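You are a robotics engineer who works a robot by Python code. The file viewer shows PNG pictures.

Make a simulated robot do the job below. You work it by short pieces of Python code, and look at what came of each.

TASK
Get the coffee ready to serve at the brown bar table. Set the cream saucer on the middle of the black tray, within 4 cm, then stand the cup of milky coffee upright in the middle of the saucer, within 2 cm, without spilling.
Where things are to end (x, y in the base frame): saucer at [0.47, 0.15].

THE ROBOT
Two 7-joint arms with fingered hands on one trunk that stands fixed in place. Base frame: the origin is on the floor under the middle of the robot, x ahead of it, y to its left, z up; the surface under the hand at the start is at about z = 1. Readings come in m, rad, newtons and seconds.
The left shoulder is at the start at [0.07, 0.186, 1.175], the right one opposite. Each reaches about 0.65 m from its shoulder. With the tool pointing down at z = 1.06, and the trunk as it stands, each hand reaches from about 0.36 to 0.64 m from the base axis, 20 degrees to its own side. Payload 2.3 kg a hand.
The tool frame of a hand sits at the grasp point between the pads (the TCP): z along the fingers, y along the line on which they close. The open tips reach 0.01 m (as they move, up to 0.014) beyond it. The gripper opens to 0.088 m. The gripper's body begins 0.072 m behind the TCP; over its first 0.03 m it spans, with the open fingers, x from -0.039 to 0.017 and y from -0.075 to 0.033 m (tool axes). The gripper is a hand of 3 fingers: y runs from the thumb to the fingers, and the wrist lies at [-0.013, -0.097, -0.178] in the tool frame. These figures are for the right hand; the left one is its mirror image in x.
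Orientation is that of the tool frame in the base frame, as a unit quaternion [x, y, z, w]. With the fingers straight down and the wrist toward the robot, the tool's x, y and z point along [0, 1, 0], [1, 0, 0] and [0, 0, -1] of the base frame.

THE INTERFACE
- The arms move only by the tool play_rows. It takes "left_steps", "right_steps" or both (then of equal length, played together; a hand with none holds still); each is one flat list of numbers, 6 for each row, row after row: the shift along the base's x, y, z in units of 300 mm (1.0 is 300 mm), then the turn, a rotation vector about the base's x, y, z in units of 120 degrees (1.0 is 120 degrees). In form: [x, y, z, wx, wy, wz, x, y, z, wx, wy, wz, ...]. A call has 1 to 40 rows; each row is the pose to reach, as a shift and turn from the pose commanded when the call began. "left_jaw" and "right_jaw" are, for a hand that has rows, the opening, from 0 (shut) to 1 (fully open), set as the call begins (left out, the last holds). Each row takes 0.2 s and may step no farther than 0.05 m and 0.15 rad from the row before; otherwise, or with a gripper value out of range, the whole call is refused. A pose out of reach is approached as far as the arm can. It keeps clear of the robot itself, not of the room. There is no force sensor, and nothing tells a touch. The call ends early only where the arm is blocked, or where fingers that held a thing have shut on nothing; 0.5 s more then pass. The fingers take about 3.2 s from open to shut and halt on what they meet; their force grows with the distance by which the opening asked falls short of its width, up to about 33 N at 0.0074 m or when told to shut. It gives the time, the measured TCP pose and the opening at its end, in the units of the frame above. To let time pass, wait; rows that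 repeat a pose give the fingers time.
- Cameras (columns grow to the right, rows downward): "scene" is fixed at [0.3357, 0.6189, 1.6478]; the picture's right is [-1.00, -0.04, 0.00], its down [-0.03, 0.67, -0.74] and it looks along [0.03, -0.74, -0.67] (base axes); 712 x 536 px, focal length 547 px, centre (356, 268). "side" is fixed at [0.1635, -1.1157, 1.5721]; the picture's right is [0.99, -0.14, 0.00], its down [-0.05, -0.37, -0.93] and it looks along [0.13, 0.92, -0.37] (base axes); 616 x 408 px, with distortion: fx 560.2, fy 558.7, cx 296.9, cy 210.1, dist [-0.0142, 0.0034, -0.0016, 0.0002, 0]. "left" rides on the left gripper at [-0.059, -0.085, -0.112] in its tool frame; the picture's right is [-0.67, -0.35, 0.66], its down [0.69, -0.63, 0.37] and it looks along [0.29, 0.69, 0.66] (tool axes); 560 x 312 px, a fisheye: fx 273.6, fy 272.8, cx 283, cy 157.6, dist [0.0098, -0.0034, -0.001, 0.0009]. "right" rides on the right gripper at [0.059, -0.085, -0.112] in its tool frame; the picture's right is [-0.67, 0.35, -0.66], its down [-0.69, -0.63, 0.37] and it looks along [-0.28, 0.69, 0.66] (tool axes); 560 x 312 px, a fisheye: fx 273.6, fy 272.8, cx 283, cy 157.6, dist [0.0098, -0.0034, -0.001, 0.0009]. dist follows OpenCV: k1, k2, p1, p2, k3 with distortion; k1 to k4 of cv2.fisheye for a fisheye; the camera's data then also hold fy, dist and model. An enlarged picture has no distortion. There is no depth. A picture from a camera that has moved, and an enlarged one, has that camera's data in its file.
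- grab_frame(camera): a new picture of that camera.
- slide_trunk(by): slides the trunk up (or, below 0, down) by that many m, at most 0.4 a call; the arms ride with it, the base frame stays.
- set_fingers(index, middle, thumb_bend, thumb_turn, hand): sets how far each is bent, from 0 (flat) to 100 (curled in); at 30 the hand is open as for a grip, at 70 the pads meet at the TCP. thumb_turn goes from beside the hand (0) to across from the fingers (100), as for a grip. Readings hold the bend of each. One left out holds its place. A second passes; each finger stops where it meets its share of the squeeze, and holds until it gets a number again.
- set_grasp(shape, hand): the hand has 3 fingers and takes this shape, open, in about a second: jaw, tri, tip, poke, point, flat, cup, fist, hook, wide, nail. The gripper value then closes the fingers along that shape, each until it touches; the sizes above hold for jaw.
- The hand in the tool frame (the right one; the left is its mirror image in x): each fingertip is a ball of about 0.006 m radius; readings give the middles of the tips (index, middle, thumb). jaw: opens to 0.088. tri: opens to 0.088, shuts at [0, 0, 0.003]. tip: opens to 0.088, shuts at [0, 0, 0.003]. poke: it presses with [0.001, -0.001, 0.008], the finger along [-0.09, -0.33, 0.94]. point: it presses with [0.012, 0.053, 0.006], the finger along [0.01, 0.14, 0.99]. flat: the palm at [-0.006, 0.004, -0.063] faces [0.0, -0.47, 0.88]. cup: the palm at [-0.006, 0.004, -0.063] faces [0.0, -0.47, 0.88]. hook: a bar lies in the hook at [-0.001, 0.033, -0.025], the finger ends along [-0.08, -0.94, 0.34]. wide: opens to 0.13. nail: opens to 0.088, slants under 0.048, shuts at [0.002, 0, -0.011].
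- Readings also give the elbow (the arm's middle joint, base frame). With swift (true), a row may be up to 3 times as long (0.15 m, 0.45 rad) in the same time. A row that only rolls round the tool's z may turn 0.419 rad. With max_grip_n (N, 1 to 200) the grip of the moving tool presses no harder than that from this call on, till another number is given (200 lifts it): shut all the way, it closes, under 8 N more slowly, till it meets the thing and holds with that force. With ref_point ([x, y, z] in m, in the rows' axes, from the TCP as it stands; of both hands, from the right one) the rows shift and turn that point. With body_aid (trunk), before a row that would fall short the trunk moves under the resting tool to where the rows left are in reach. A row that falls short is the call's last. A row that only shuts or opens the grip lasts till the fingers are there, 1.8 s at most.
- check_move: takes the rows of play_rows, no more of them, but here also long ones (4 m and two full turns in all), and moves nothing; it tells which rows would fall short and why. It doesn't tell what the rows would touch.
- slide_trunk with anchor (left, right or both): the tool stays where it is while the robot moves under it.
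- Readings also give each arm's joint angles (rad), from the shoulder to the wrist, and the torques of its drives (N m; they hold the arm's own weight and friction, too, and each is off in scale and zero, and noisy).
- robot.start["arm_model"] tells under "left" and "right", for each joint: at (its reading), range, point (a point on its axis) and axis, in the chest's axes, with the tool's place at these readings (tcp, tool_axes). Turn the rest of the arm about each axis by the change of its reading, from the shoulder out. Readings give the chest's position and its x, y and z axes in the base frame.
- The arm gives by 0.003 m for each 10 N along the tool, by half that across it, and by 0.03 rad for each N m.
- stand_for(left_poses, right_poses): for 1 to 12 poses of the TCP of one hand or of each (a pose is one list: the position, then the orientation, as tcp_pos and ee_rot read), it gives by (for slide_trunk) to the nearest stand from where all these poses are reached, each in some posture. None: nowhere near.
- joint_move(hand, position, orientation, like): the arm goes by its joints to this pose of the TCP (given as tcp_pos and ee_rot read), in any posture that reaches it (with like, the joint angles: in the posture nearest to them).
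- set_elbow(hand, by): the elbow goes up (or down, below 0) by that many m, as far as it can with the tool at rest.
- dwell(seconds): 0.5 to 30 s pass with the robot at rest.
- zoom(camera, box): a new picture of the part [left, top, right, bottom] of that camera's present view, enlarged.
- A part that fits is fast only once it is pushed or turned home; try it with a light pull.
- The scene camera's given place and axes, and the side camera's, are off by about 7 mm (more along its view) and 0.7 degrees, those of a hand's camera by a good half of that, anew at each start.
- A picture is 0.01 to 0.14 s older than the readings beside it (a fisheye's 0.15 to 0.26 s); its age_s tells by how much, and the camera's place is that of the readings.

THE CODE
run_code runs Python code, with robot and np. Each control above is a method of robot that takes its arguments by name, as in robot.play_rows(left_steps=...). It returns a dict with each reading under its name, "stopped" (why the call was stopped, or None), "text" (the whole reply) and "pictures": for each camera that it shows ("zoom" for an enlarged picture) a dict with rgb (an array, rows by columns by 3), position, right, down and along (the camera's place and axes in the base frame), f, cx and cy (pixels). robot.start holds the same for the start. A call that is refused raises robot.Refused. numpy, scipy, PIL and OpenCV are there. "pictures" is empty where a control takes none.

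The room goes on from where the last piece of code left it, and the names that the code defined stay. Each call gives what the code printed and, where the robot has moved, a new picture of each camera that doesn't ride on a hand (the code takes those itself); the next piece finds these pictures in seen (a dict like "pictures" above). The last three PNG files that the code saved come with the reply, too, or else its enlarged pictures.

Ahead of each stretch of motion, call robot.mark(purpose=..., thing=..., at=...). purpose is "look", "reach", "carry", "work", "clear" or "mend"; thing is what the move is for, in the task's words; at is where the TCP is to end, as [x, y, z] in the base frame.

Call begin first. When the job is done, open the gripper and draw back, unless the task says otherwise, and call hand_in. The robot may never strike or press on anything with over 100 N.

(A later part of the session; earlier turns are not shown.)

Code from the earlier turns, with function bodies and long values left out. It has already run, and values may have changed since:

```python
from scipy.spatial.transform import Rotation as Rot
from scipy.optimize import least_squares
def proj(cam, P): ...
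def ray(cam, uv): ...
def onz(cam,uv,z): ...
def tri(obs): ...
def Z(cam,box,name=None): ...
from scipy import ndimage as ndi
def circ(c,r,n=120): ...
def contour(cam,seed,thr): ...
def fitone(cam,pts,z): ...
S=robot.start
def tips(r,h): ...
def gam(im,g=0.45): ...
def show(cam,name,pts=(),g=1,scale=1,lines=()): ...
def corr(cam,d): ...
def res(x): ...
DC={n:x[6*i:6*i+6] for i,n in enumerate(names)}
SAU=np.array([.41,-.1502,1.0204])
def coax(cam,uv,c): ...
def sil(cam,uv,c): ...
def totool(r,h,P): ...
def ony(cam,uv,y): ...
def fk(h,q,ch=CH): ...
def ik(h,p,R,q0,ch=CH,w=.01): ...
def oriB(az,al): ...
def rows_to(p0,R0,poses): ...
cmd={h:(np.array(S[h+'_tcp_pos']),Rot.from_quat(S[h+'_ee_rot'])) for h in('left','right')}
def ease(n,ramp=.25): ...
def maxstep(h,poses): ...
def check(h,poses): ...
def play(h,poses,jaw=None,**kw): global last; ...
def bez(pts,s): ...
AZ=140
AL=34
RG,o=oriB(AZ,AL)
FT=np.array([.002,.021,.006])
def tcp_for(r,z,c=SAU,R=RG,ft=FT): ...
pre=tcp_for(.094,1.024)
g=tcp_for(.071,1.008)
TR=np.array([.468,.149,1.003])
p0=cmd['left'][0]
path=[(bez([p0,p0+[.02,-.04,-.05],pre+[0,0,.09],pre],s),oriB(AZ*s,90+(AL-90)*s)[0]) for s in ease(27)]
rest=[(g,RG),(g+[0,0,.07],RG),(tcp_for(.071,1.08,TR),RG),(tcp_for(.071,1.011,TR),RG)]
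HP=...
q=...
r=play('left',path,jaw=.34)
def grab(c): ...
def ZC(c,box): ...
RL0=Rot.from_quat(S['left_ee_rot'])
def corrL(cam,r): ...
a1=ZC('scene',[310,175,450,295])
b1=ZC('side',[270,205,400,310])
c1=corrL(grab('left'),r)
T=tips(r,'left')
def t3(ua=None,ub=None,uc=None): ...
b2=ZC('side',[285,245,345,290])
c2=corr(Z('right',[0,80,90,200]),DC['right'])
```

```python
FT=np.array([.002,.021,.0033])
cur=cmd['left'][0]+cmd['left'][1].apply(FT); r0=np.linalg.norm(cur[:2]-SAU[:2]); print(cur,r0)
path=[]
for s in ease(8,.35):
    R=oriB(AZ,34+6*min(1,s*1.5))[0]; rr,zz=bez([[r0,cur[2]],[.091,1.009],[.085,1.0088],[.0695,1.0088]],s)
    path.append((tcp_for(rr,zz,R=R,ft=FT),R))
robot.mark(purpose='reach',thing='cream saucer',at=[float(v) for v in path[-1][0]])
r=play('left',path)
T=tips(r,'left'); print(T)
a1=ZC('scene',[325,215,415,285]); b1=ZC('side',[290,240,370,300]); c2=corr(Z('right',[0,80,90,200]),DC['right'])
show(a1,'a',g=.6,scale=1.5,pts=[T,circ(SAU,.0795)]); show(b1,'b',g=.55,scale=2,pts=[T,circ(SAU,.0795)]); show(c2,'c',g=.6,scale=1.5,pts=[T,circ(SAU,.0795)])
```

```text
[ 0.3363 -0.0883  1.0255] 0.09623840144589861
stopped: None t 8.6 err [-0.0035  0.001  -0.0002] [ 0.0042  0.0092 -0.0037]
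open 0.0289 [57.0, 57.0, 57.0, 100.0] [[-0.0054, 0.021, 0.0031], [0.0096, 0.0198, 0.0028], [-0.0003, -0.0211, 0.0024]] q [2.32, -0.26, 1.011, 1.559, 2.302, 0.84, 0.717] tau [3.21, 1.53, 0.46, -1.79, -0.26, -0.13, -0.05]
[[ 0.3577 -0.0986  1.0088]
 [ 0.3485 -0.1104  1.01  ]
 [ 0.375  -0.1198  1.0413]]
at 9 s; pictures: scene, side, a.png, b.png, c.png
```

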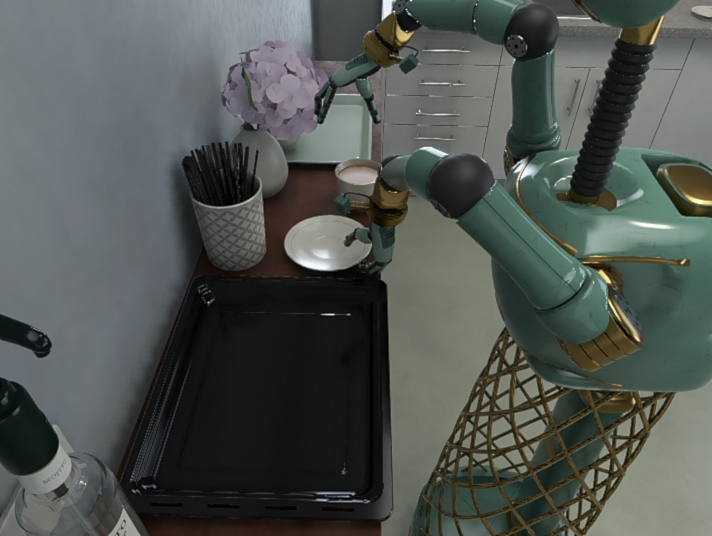

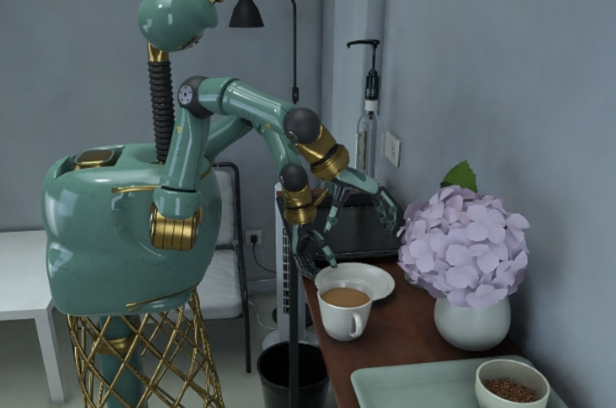

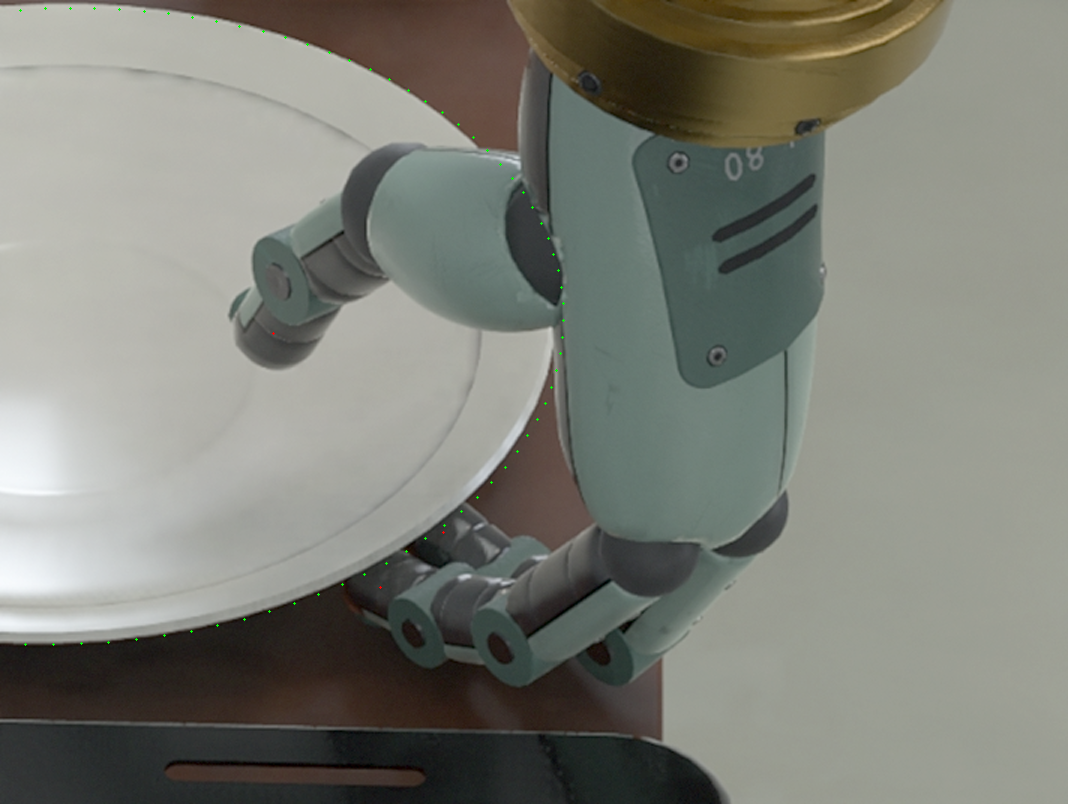

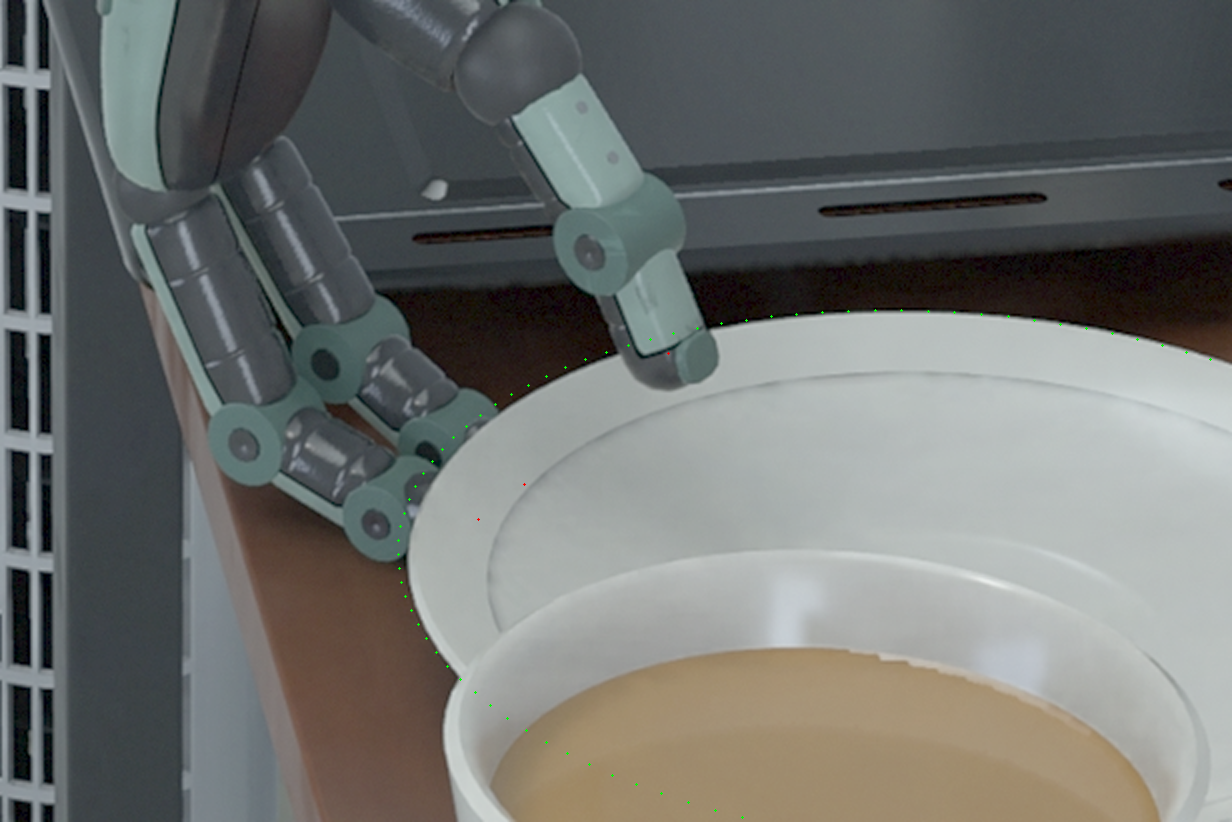

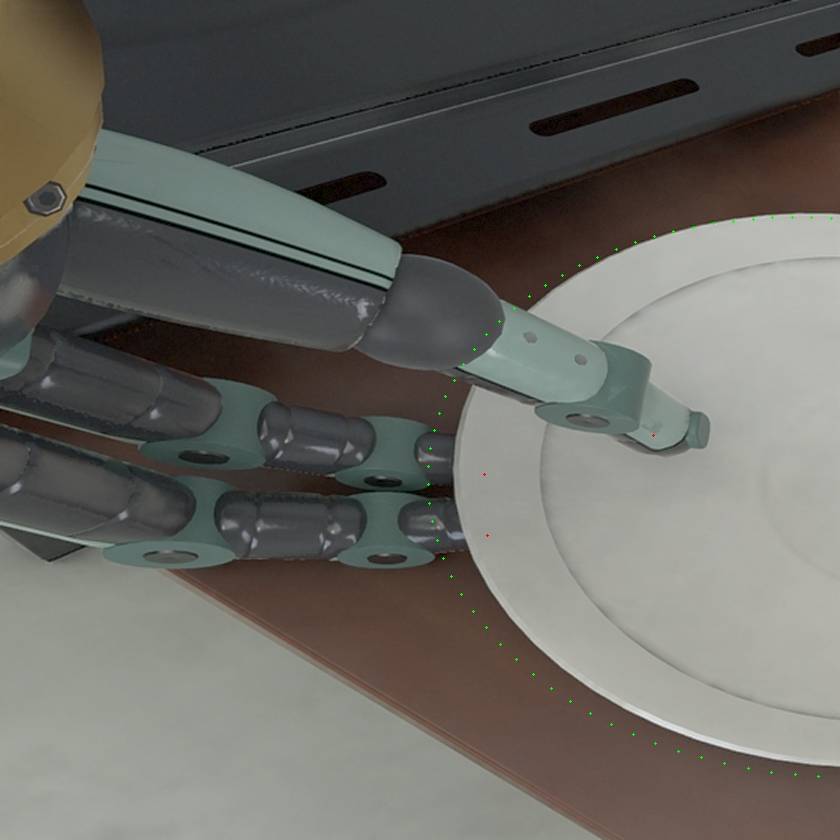

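```python
def fing(h='left',**k):
    global last
    r=robot.set_fingers(hand=h,**k); last=r
    print('stopped:',r['stopped'],'t',r['time'],'err',np.array(r[h+'_tcp_pos'])-cmd[h][0],'open',r[h+'_opening'],r[h+'_bend'],r[h+'_fingertips'])
    return r
def rz(r,c=SAU):
    T=cmd['left'][0]+cmd['left'][1].apply(r['left_fingertips']); return np.c_[(T-c)@o,T[:,2]]
r=fing(thumb_bend=74); print(rz(r))
```

```text
stopped: None t 9.5 err [-0.0034  0.001  -0.0001] open 0.0066 [57.0, 57.0, 75.0, 100.0] [[-0.0054, 0.021, 0.0031], [0.0096, 0.0198, 0.0028], [-0.0027, -0.0011, 0.0012]]
[[0.0697 1.0089]
 [0.0691 1.01  ]
 [0.0569 1.0271]]
at 10 s; pictures: scene, side
```

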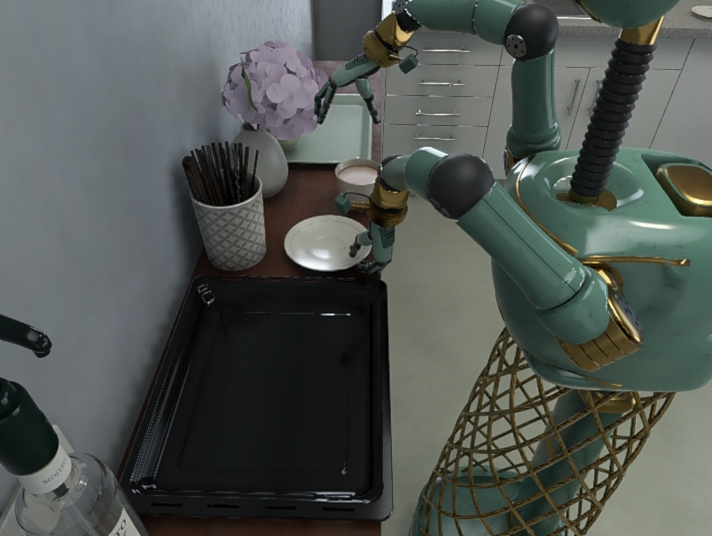

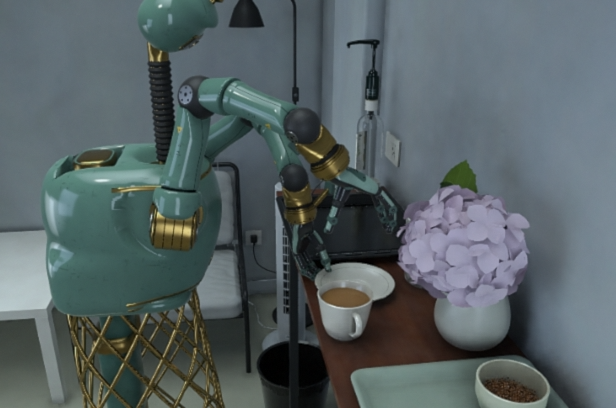

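```python
r=fing(thumb_bend=86,index=62,middle=61); print(rz(r))
def look3(r,sb,db,rb=None,pts=()):
    global a1,b1,c1
    T=tips(r,'left')
    a1=ZC('scene',sb); b1=ZC('side',db)
    show(a1,'a',g=.6,scale=1.5,pts=[T,*pts]); show(b1,'b',g=.6,scale=2,pts=[T,*pts])
    if rb is None: c1=corrL(grab('left'),r); show(c1,'c',g=.7,scale=2,pts=[T,*pts])
    else: c1=corr(Z('right',rb),DC['right']); show(c1,'c',g=.6,scale=1.5,pts=[T,*pts])
look3(r,[325,215,415,285],[290,240,370,300],[0,80,90,200],[circ(SAU,.0795)])
```

```text
stopped: None t 10.6 err [-0.0013 -0.0002 -0.001 ] open 0.0004 [56.0, 58.0, 78.0, 100.0] [[-0.0054, 0.0193, 0.0054], [0.0107, 0.0179, 0.005], [-0.0056, 0.0145, -0.0102]]
[[0.0668 1.0088]
 [0.0662 1.0101]
 [0.0757 1.0225]]
at 11 s; pictures: scene, side, a.png, b.png, c.png
```

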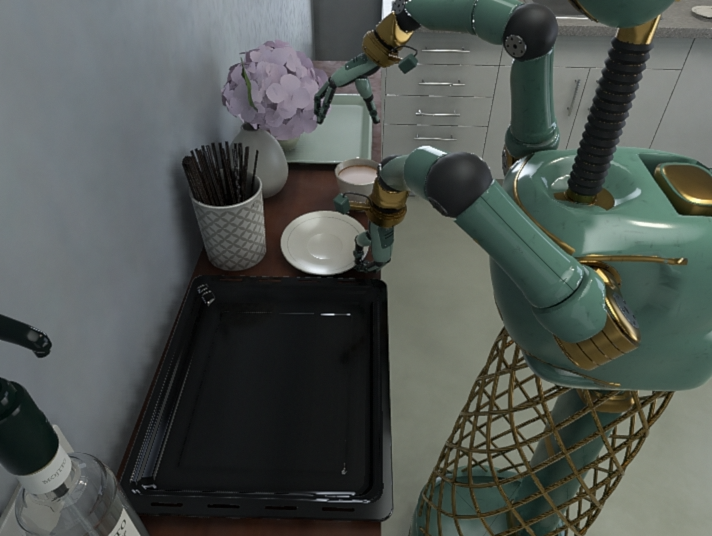

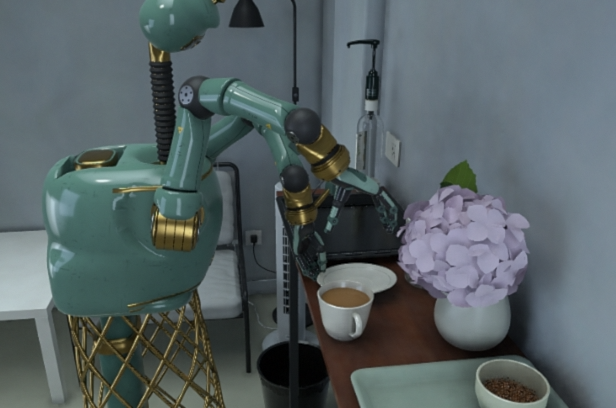

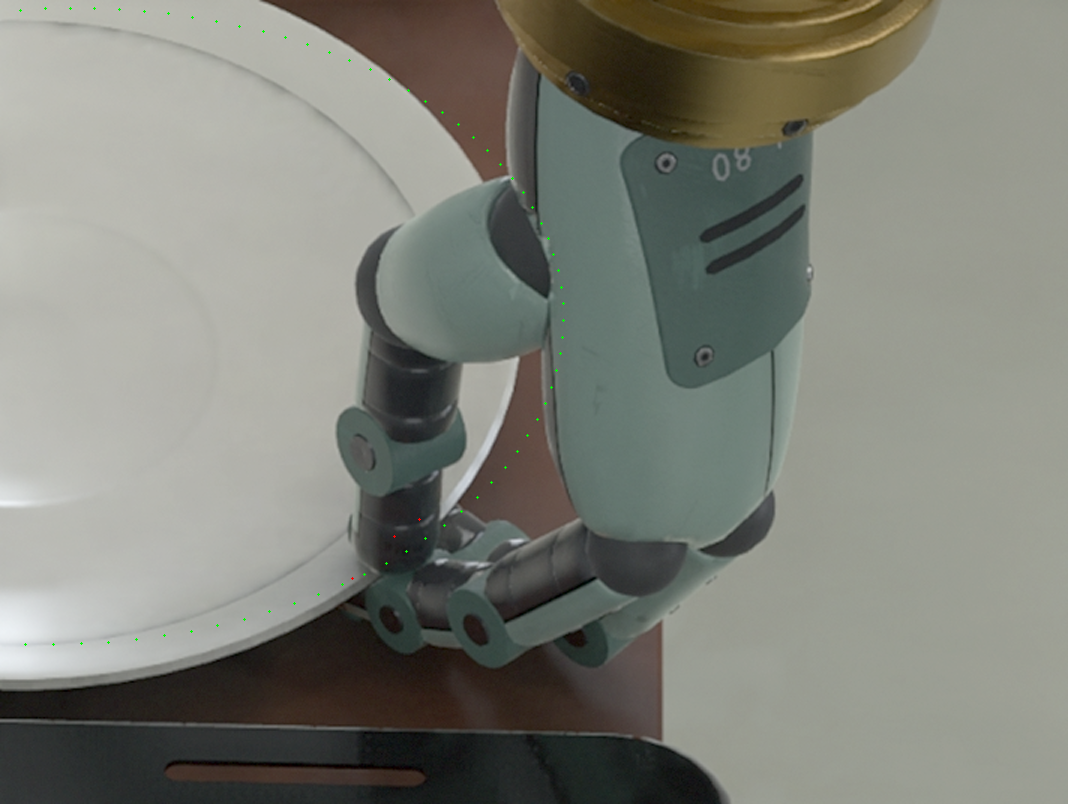

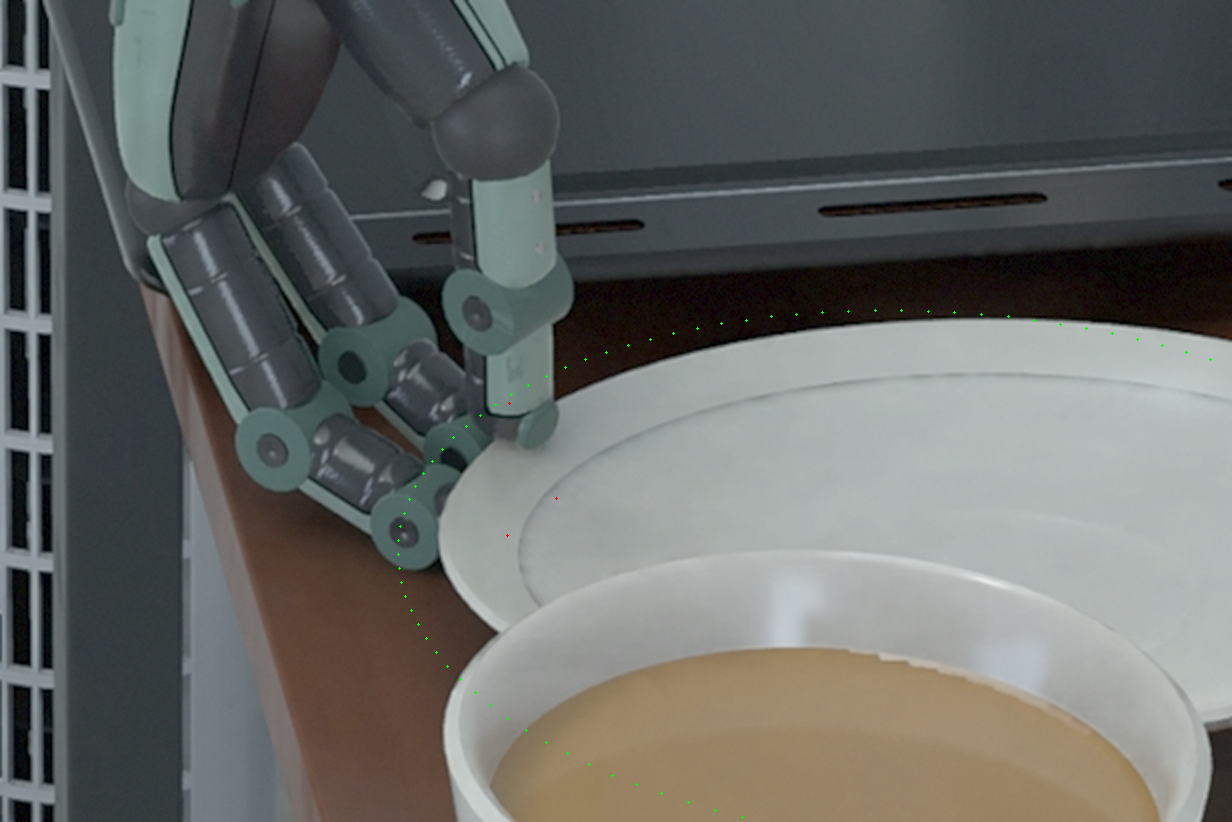

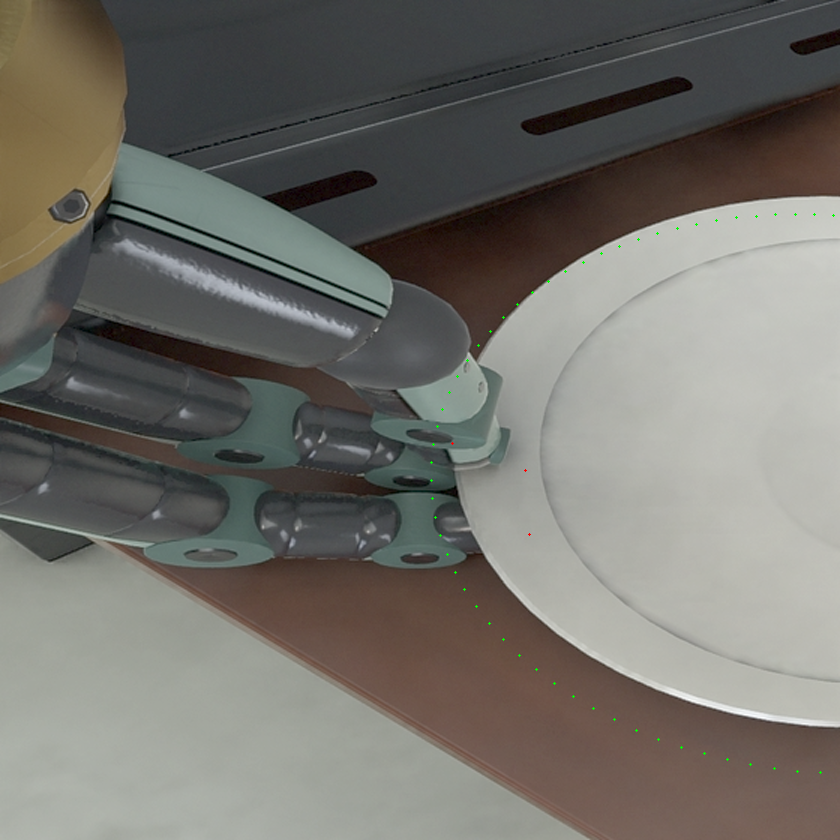

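```python
def circ3(p,r,n=120,dz=0):
    R=Rot.from_rotvec([p[3],p[4],0]); return R.apply(circ([0,0,dz],r,n))+p[:3]
def fit3(obs,r,p0):
    def res(p):
        n=Rot.from_rotvec([p[3],p[4],0]).apply([0,0,1]); out=[]
        for c,u in obs:
            d=ray(c,u); t=((p[:3]-c['position'])@n)/(d@n); P=c['position']+d*t[:,None]
            out+=list((np.linalg.norm(P-p[:3],axis=1)-r)/.0007)
        return np.array(out)
    f=least_squares(res,p0,loss='cauchy',x_scale=[.01,.01,.01,.1,.1]); return f.x,np.median(np.abs(f.fun))
def edges(cam,P,w=12,minc=10):
    g=ndi.gaussian_filter(cam['rgb'].astype(float)[:,:,1],1); U=proj(cam,P); c=U.mean(0); out=[]
    for i,u in enumerate(U):
        t=U[(i+1)%len(U)]-U[i-1]; n=np.array([t[1],-t[0]]); n/=np.linalg.norm(n); n*=np.sign(n@(u-c))
        s=np.arange(-w,w,.25); L=u+s[:,None]*n
        if L.min()<1 or L[:,0].max()>g.shape[1]-2 or L[:,1].max()>g.shape[0]-2: continue
        v=ndi.map_coordinates(g,[L[:,1],L[:,0]],order=3,prefilter=False); d=-np.gradient(v)*4; k=d.argmax()
        if d[k]>minc and 2<k<len(s)-3: out.append(L[k])
    return np.array(out)
def track(cams,r,p0,ws=(30,12,5),minc=8):
    p=np.array(p0,float)
    for w in ws:
        ob=[(c,edges(c,circ3(p,r),w if c.get('model') is None else max(3,w/2),minc)) for c in cams]; ob=[(c,u) for c,u in ob if len(u)>3]
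        p,e=fit3(ob,r,p)
    print('pose',p,'tilt deg',np.degrees(p[3:]),'res',e,[len(u) for c,u in ob]); return p
a1=ZC('scene',[265,195,405,290]); b1=ZC('side',[295,235,410,315]); c1=corrL(grab('left'),r)
ps=track([a1,b1,c1],.0795,[.416,-.146,1.03,-.15,-.05])
for c,n,s in((a1,'a',1.5),(b1,'b',2),(c1,'c',2)): show(c,n,g=.7,scale=s,pts=[tips(r,'left'),circ3(ps,.0795)])
Rs=Rot.from_rotvec([ps[3],ps[4],0]); L=Rs.inv().apply(tips(r,'left')-ps[:3]); print(np.c_[np.hypot(L[:,0],L[:,1]),np.degrees(np.arctan2(L[:,1],L[:,0])),L[:,2]])
```

```text
pose [ 0.4163 -0.1464  1.0252 -0.1142 -0.0371] tilt deg [-6.5432 -2.1284] res 0.3351595352431093 [102, 92, 65]
[[  0.0716 139.714   -0.0101]
 [  0.0728 152.538   -0.0099]
 [  0.079  140.2302   0.0044]]
at 11 s; pictures: a.png, b.png, c.png
```

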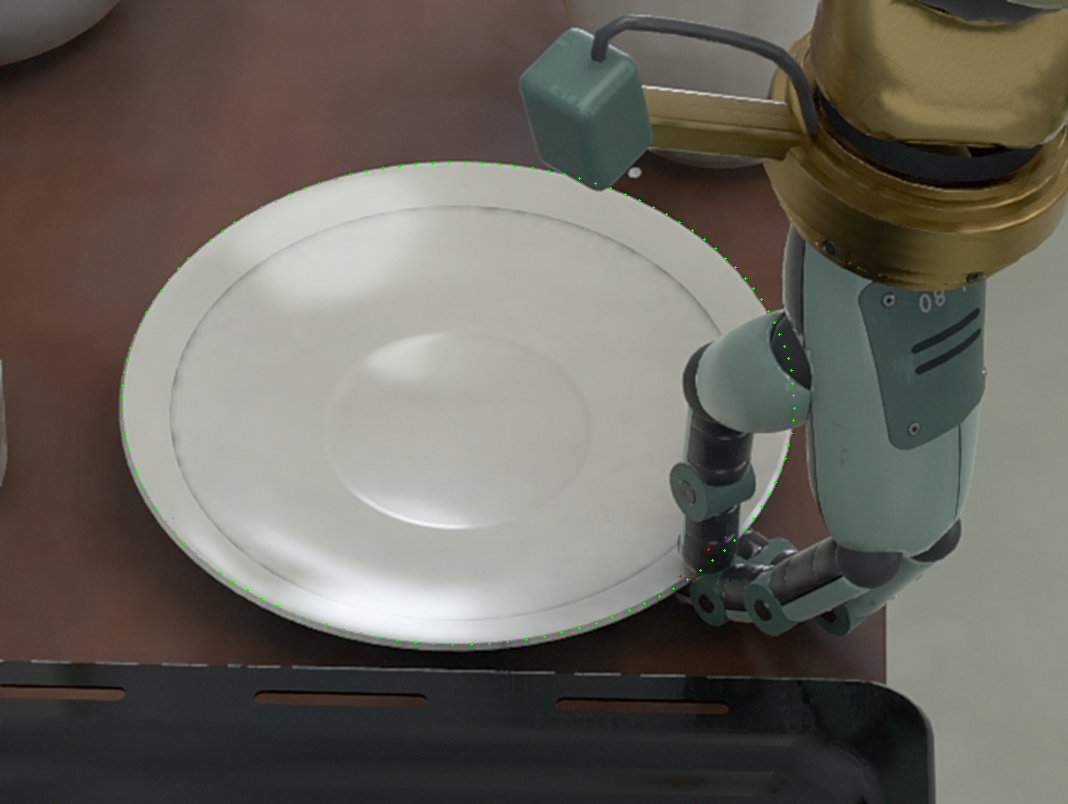

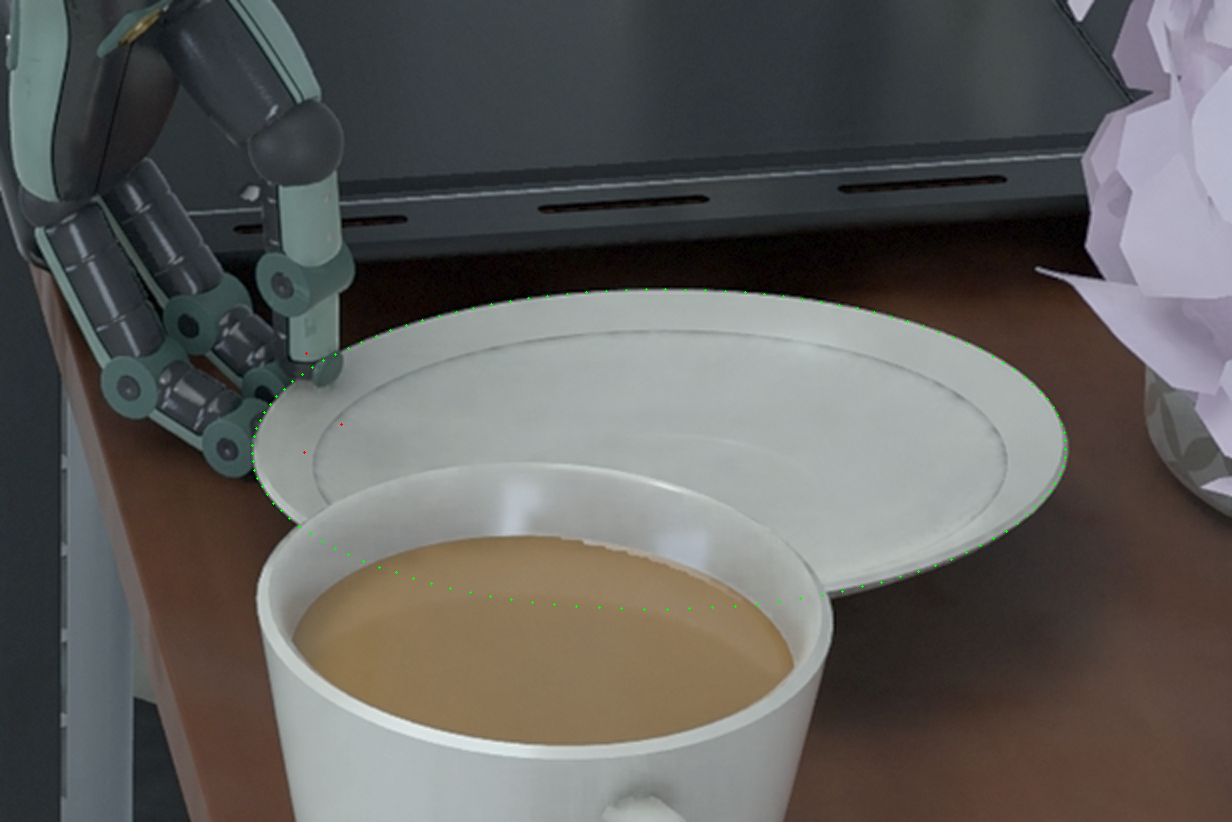

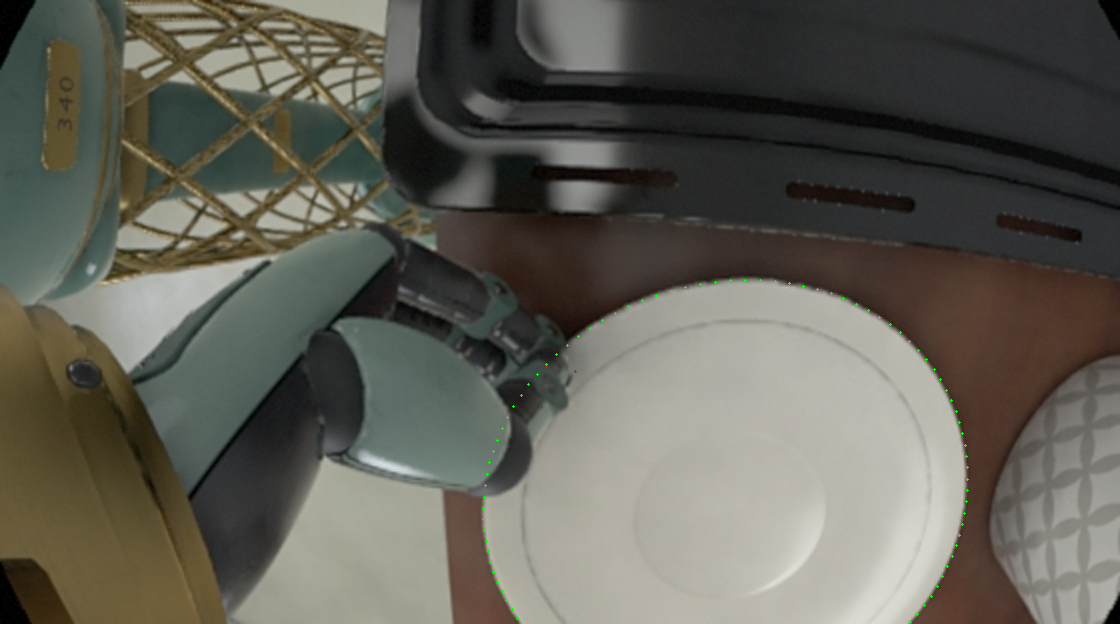

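```python
def inhand(r,p):
    R=Rot.from_quat(r['left_ee_rot']); Rs=Rot.from_rotvec([p[3],p[4],0])
    L=Rs.inv().apply(tips(r,'left')-p[:3]); print('tips in saucer',np.c_[np.hypot(L[:,0],L[:,1]),np.degrees(np.arctan2(L[:,1],L[:,0])),L[:,2]])
    c=totool(r,'left',p[:3]); n=R.inv().apply(Rs.apply([0,0,1])); print('in tool',c,n); return c,n
h0=inhand(r,ps)
p0,R0=cmd['left']
robot.mark(purpose='carry',thing='cream saucer',at=[float(v) for v in p0+[.468-ps[0],.149-ps[1],.003]])
r=play('left',[(p0+[0,0,.014*s],R0) for s in ease(5,.4)])
a1=ZC('scene',[265,185,405,280]); b1=ZC('side',[295,230,410,310]); c1=corrL(grab('left'),r)
ps1=track([a1,b1,c1],.0795,ps+[0,0,.01,.03,0],ws=(40,20,10,5))
for c,n,s in((a1,'a',1.5),(b1,'b',2),(c1,'c',2)): show(c,n,g=.7,scale=s,pts=[tips(r,'left'),circ3(ps1,.0795)])
h1=inhand(r,ps1)
```

```text
tips in saucer [[  0.0716 139.714   -0.0101]
 [  0.0728 152.538   -0.0099]
 [  0.079  140.2302   0.0044]]
in tool [-0.0062 -0.0394  0.0477] [-0.0634 -0.6912 -0.7199]
stopped: None t 12.0 err [-0.0007  0.0012 -0.0008] [ 0.0033  0.0047 -0.0018]
open 0.0008 [55.0, 56.0, 78.0, 100.0] [[-0.0066, 0.0208, 0.0056], [0.0101, 0.0178, 0.0072], [-0.0058, 0.014, -0.0102]] q [2.346, -0.236, 1.038, 1.555, 2.316, 0.876, 0.707] tau [5.7, 3.4, 1.62, -1.79, -0.12, -0.13, 0.01]
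pose [ 0.4228 -0.1414  1.0251 -0.0428  0.109 ] tilt deg [-2.4508  6.2477] res 0.47976529579303195 [104, 96, 22]
tips in saucer [[  0.0731 144.0516  -0.0091]
 [  0.0732 157.4353  -0.0094]
 [  0.0817 145.2631   0.0057]]
in tool [-0.0126 -0.03    0.0586] [-0.1022 -0.7932 -0.6003]
at 12 s; pictures: scene, side, a.png, b.png, c.png
```

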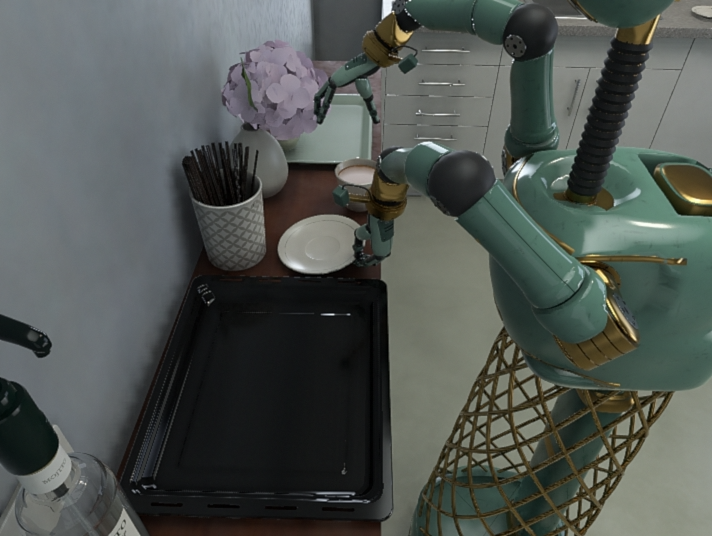

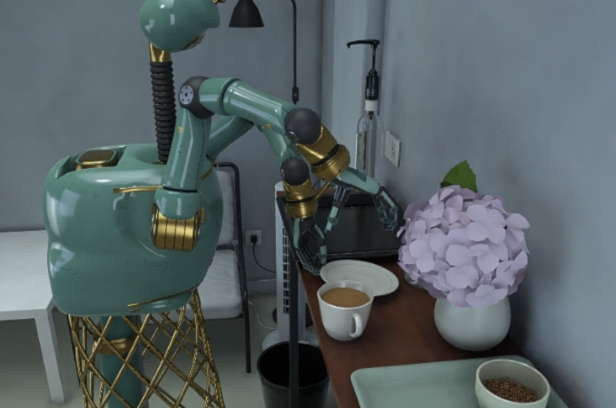

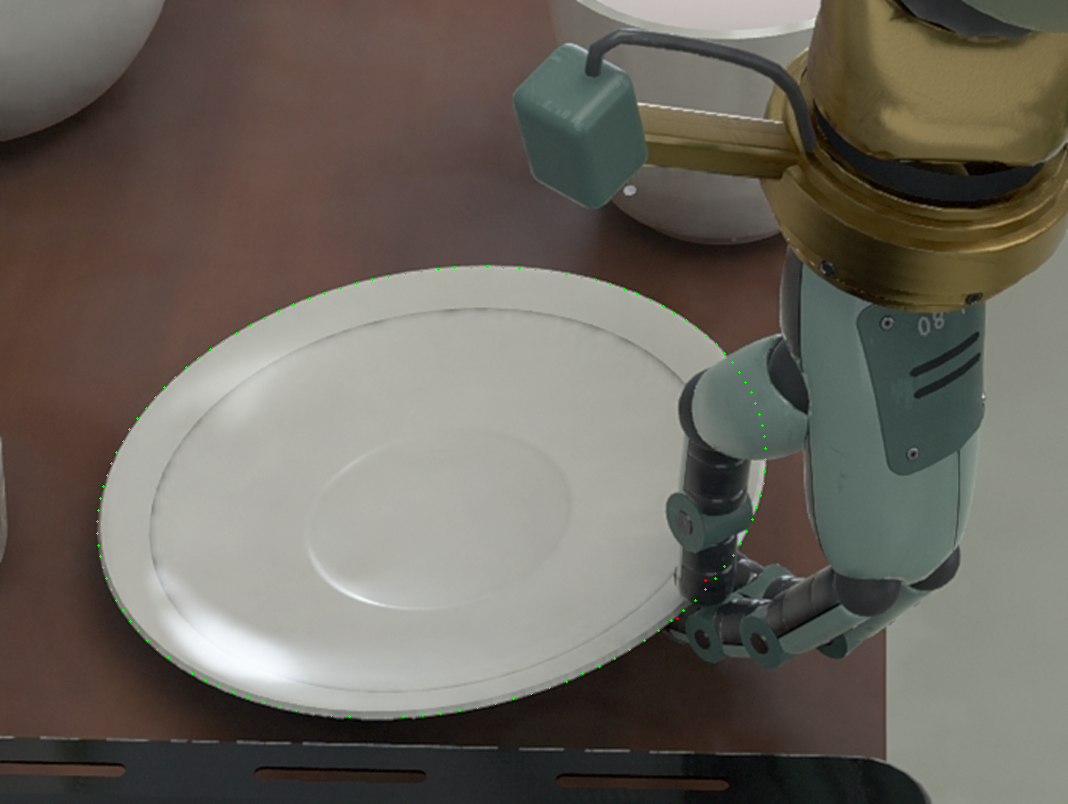

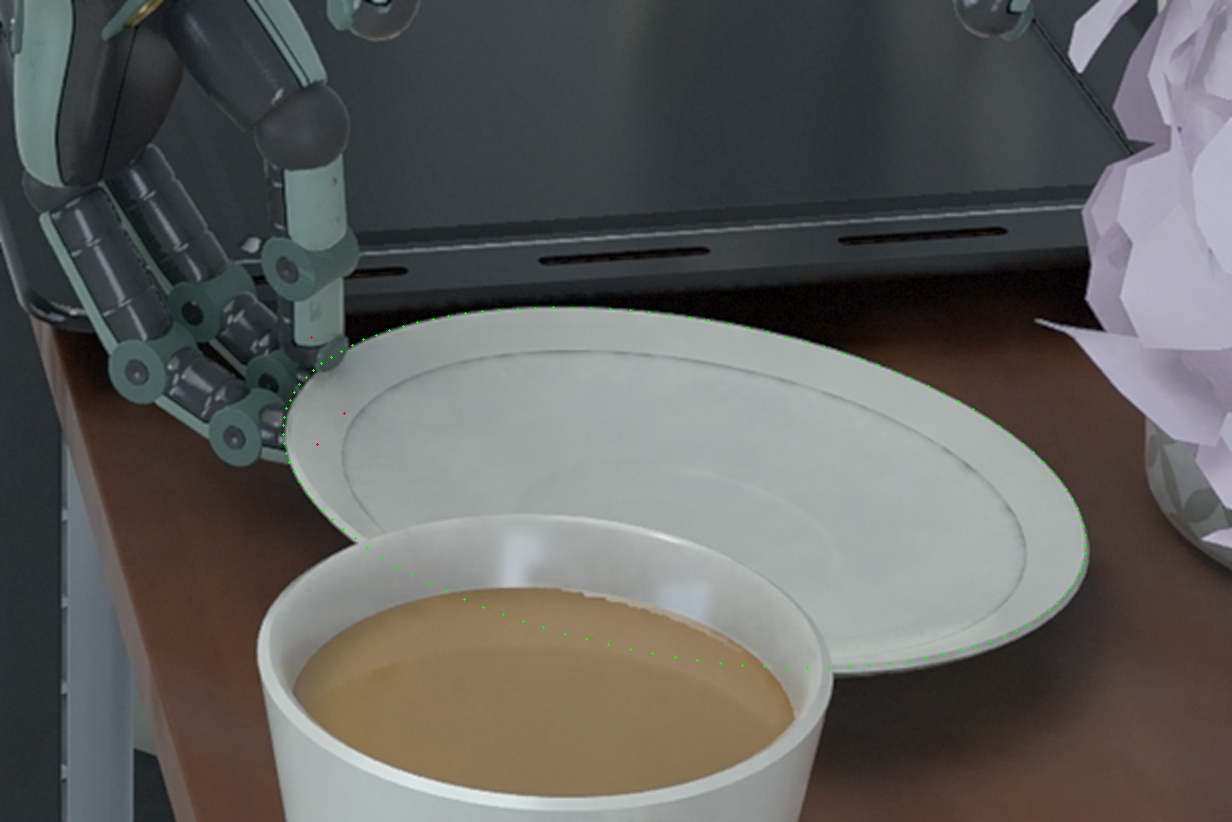

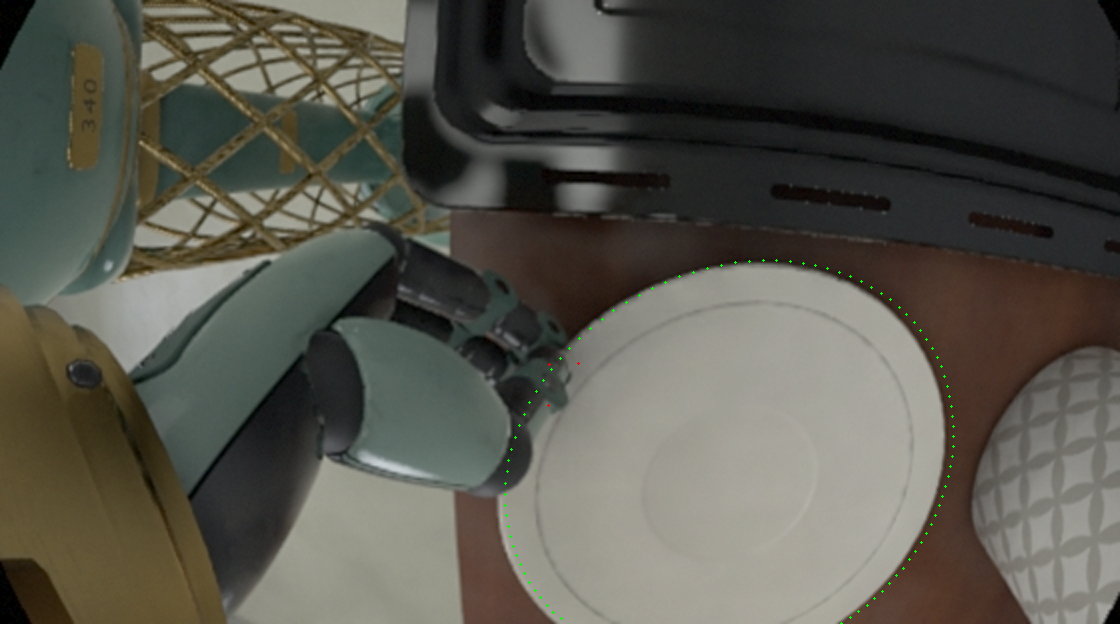

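```python
p0,R0=cmd['left']
robot.mark(purpose='mend',thing='cream saucer',at=[float(v) for v in p0+[0,0,-.009]])
r=play('left',[(p0+[0,0,-.009*s],R0) for s in ease(3,.4)])
r=fing(thumb_bend=68,index=56,middle=55.5)
a1=ZC('scene',[265,190,405,285]); b1=ZC('side',[295,230,410,310]); c1=corrL(grab('left'),r)
ps2=track([a1,b1,c1],.0795,[.42,-.143,1.021,0,0],ws=(40,20,10,5))
for c,n,s in((a1,'a',1.5),(b1,'b',2),(c1,'c',2)): show(c,n,g=.7,scale=s,pts=[tips(r,'left'),circ3(ps2,.0795)])
h1=inhand(r,ps2); print(tips(r,'left'))
```

```text
stopped: None t 13.0 err [-0.0018 -0.0003 -0.0012] [ 0.0004  0.0004 -0.0026]
open 0.0017 [58.0, 63.0, 80.0, 100.0] [[-0.0058, 0.0174, 0.0038], [0.01, 0.0119, 0.0046], [-0.0067, 0.017, -0.0123]] q [2.33, -0.253, 1.021, 1.559, 2.3, 0.848, 0.723] tau [5.04, 2.45, 1.57, -1.91, -0.14, -0.1, 0.01]
stopped: None t 14.0 err [-0.002  -0.0004 -0.001 ] open 0.016 [56.0, 55.0, 67.0, 100.0] [[-0.0048, 0.0206, 0.0028], [0.0093, 0.0223, 0.003], [0.0007, -0.0092, 0.0018]]
pose [ 0.431  -0.1498  1.0205 -0.0002 -0.0037] tilt deg [-0.0103 -0.2135] res 0.4023149604708803 [111, 89, 81]
tips in saucer [[  0.0873 145.6523  -0.0067]
 [  0.0907 154.4899  -0.0081]
 [  0.0698 151.6186   0.0166]]
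in tool [-0.0134 -0.0408  0.0647] [ 0.0022 -0.7625 -0.647 ]
[[ 0.359  -0.1006  1.0134]
 [ 0.3492 -0.1107  1.012 ]
 [ 0.3695 -0.1166  1.0369]]
at 14 s; pictures: scene, side, a.png, b.png, c.png
```

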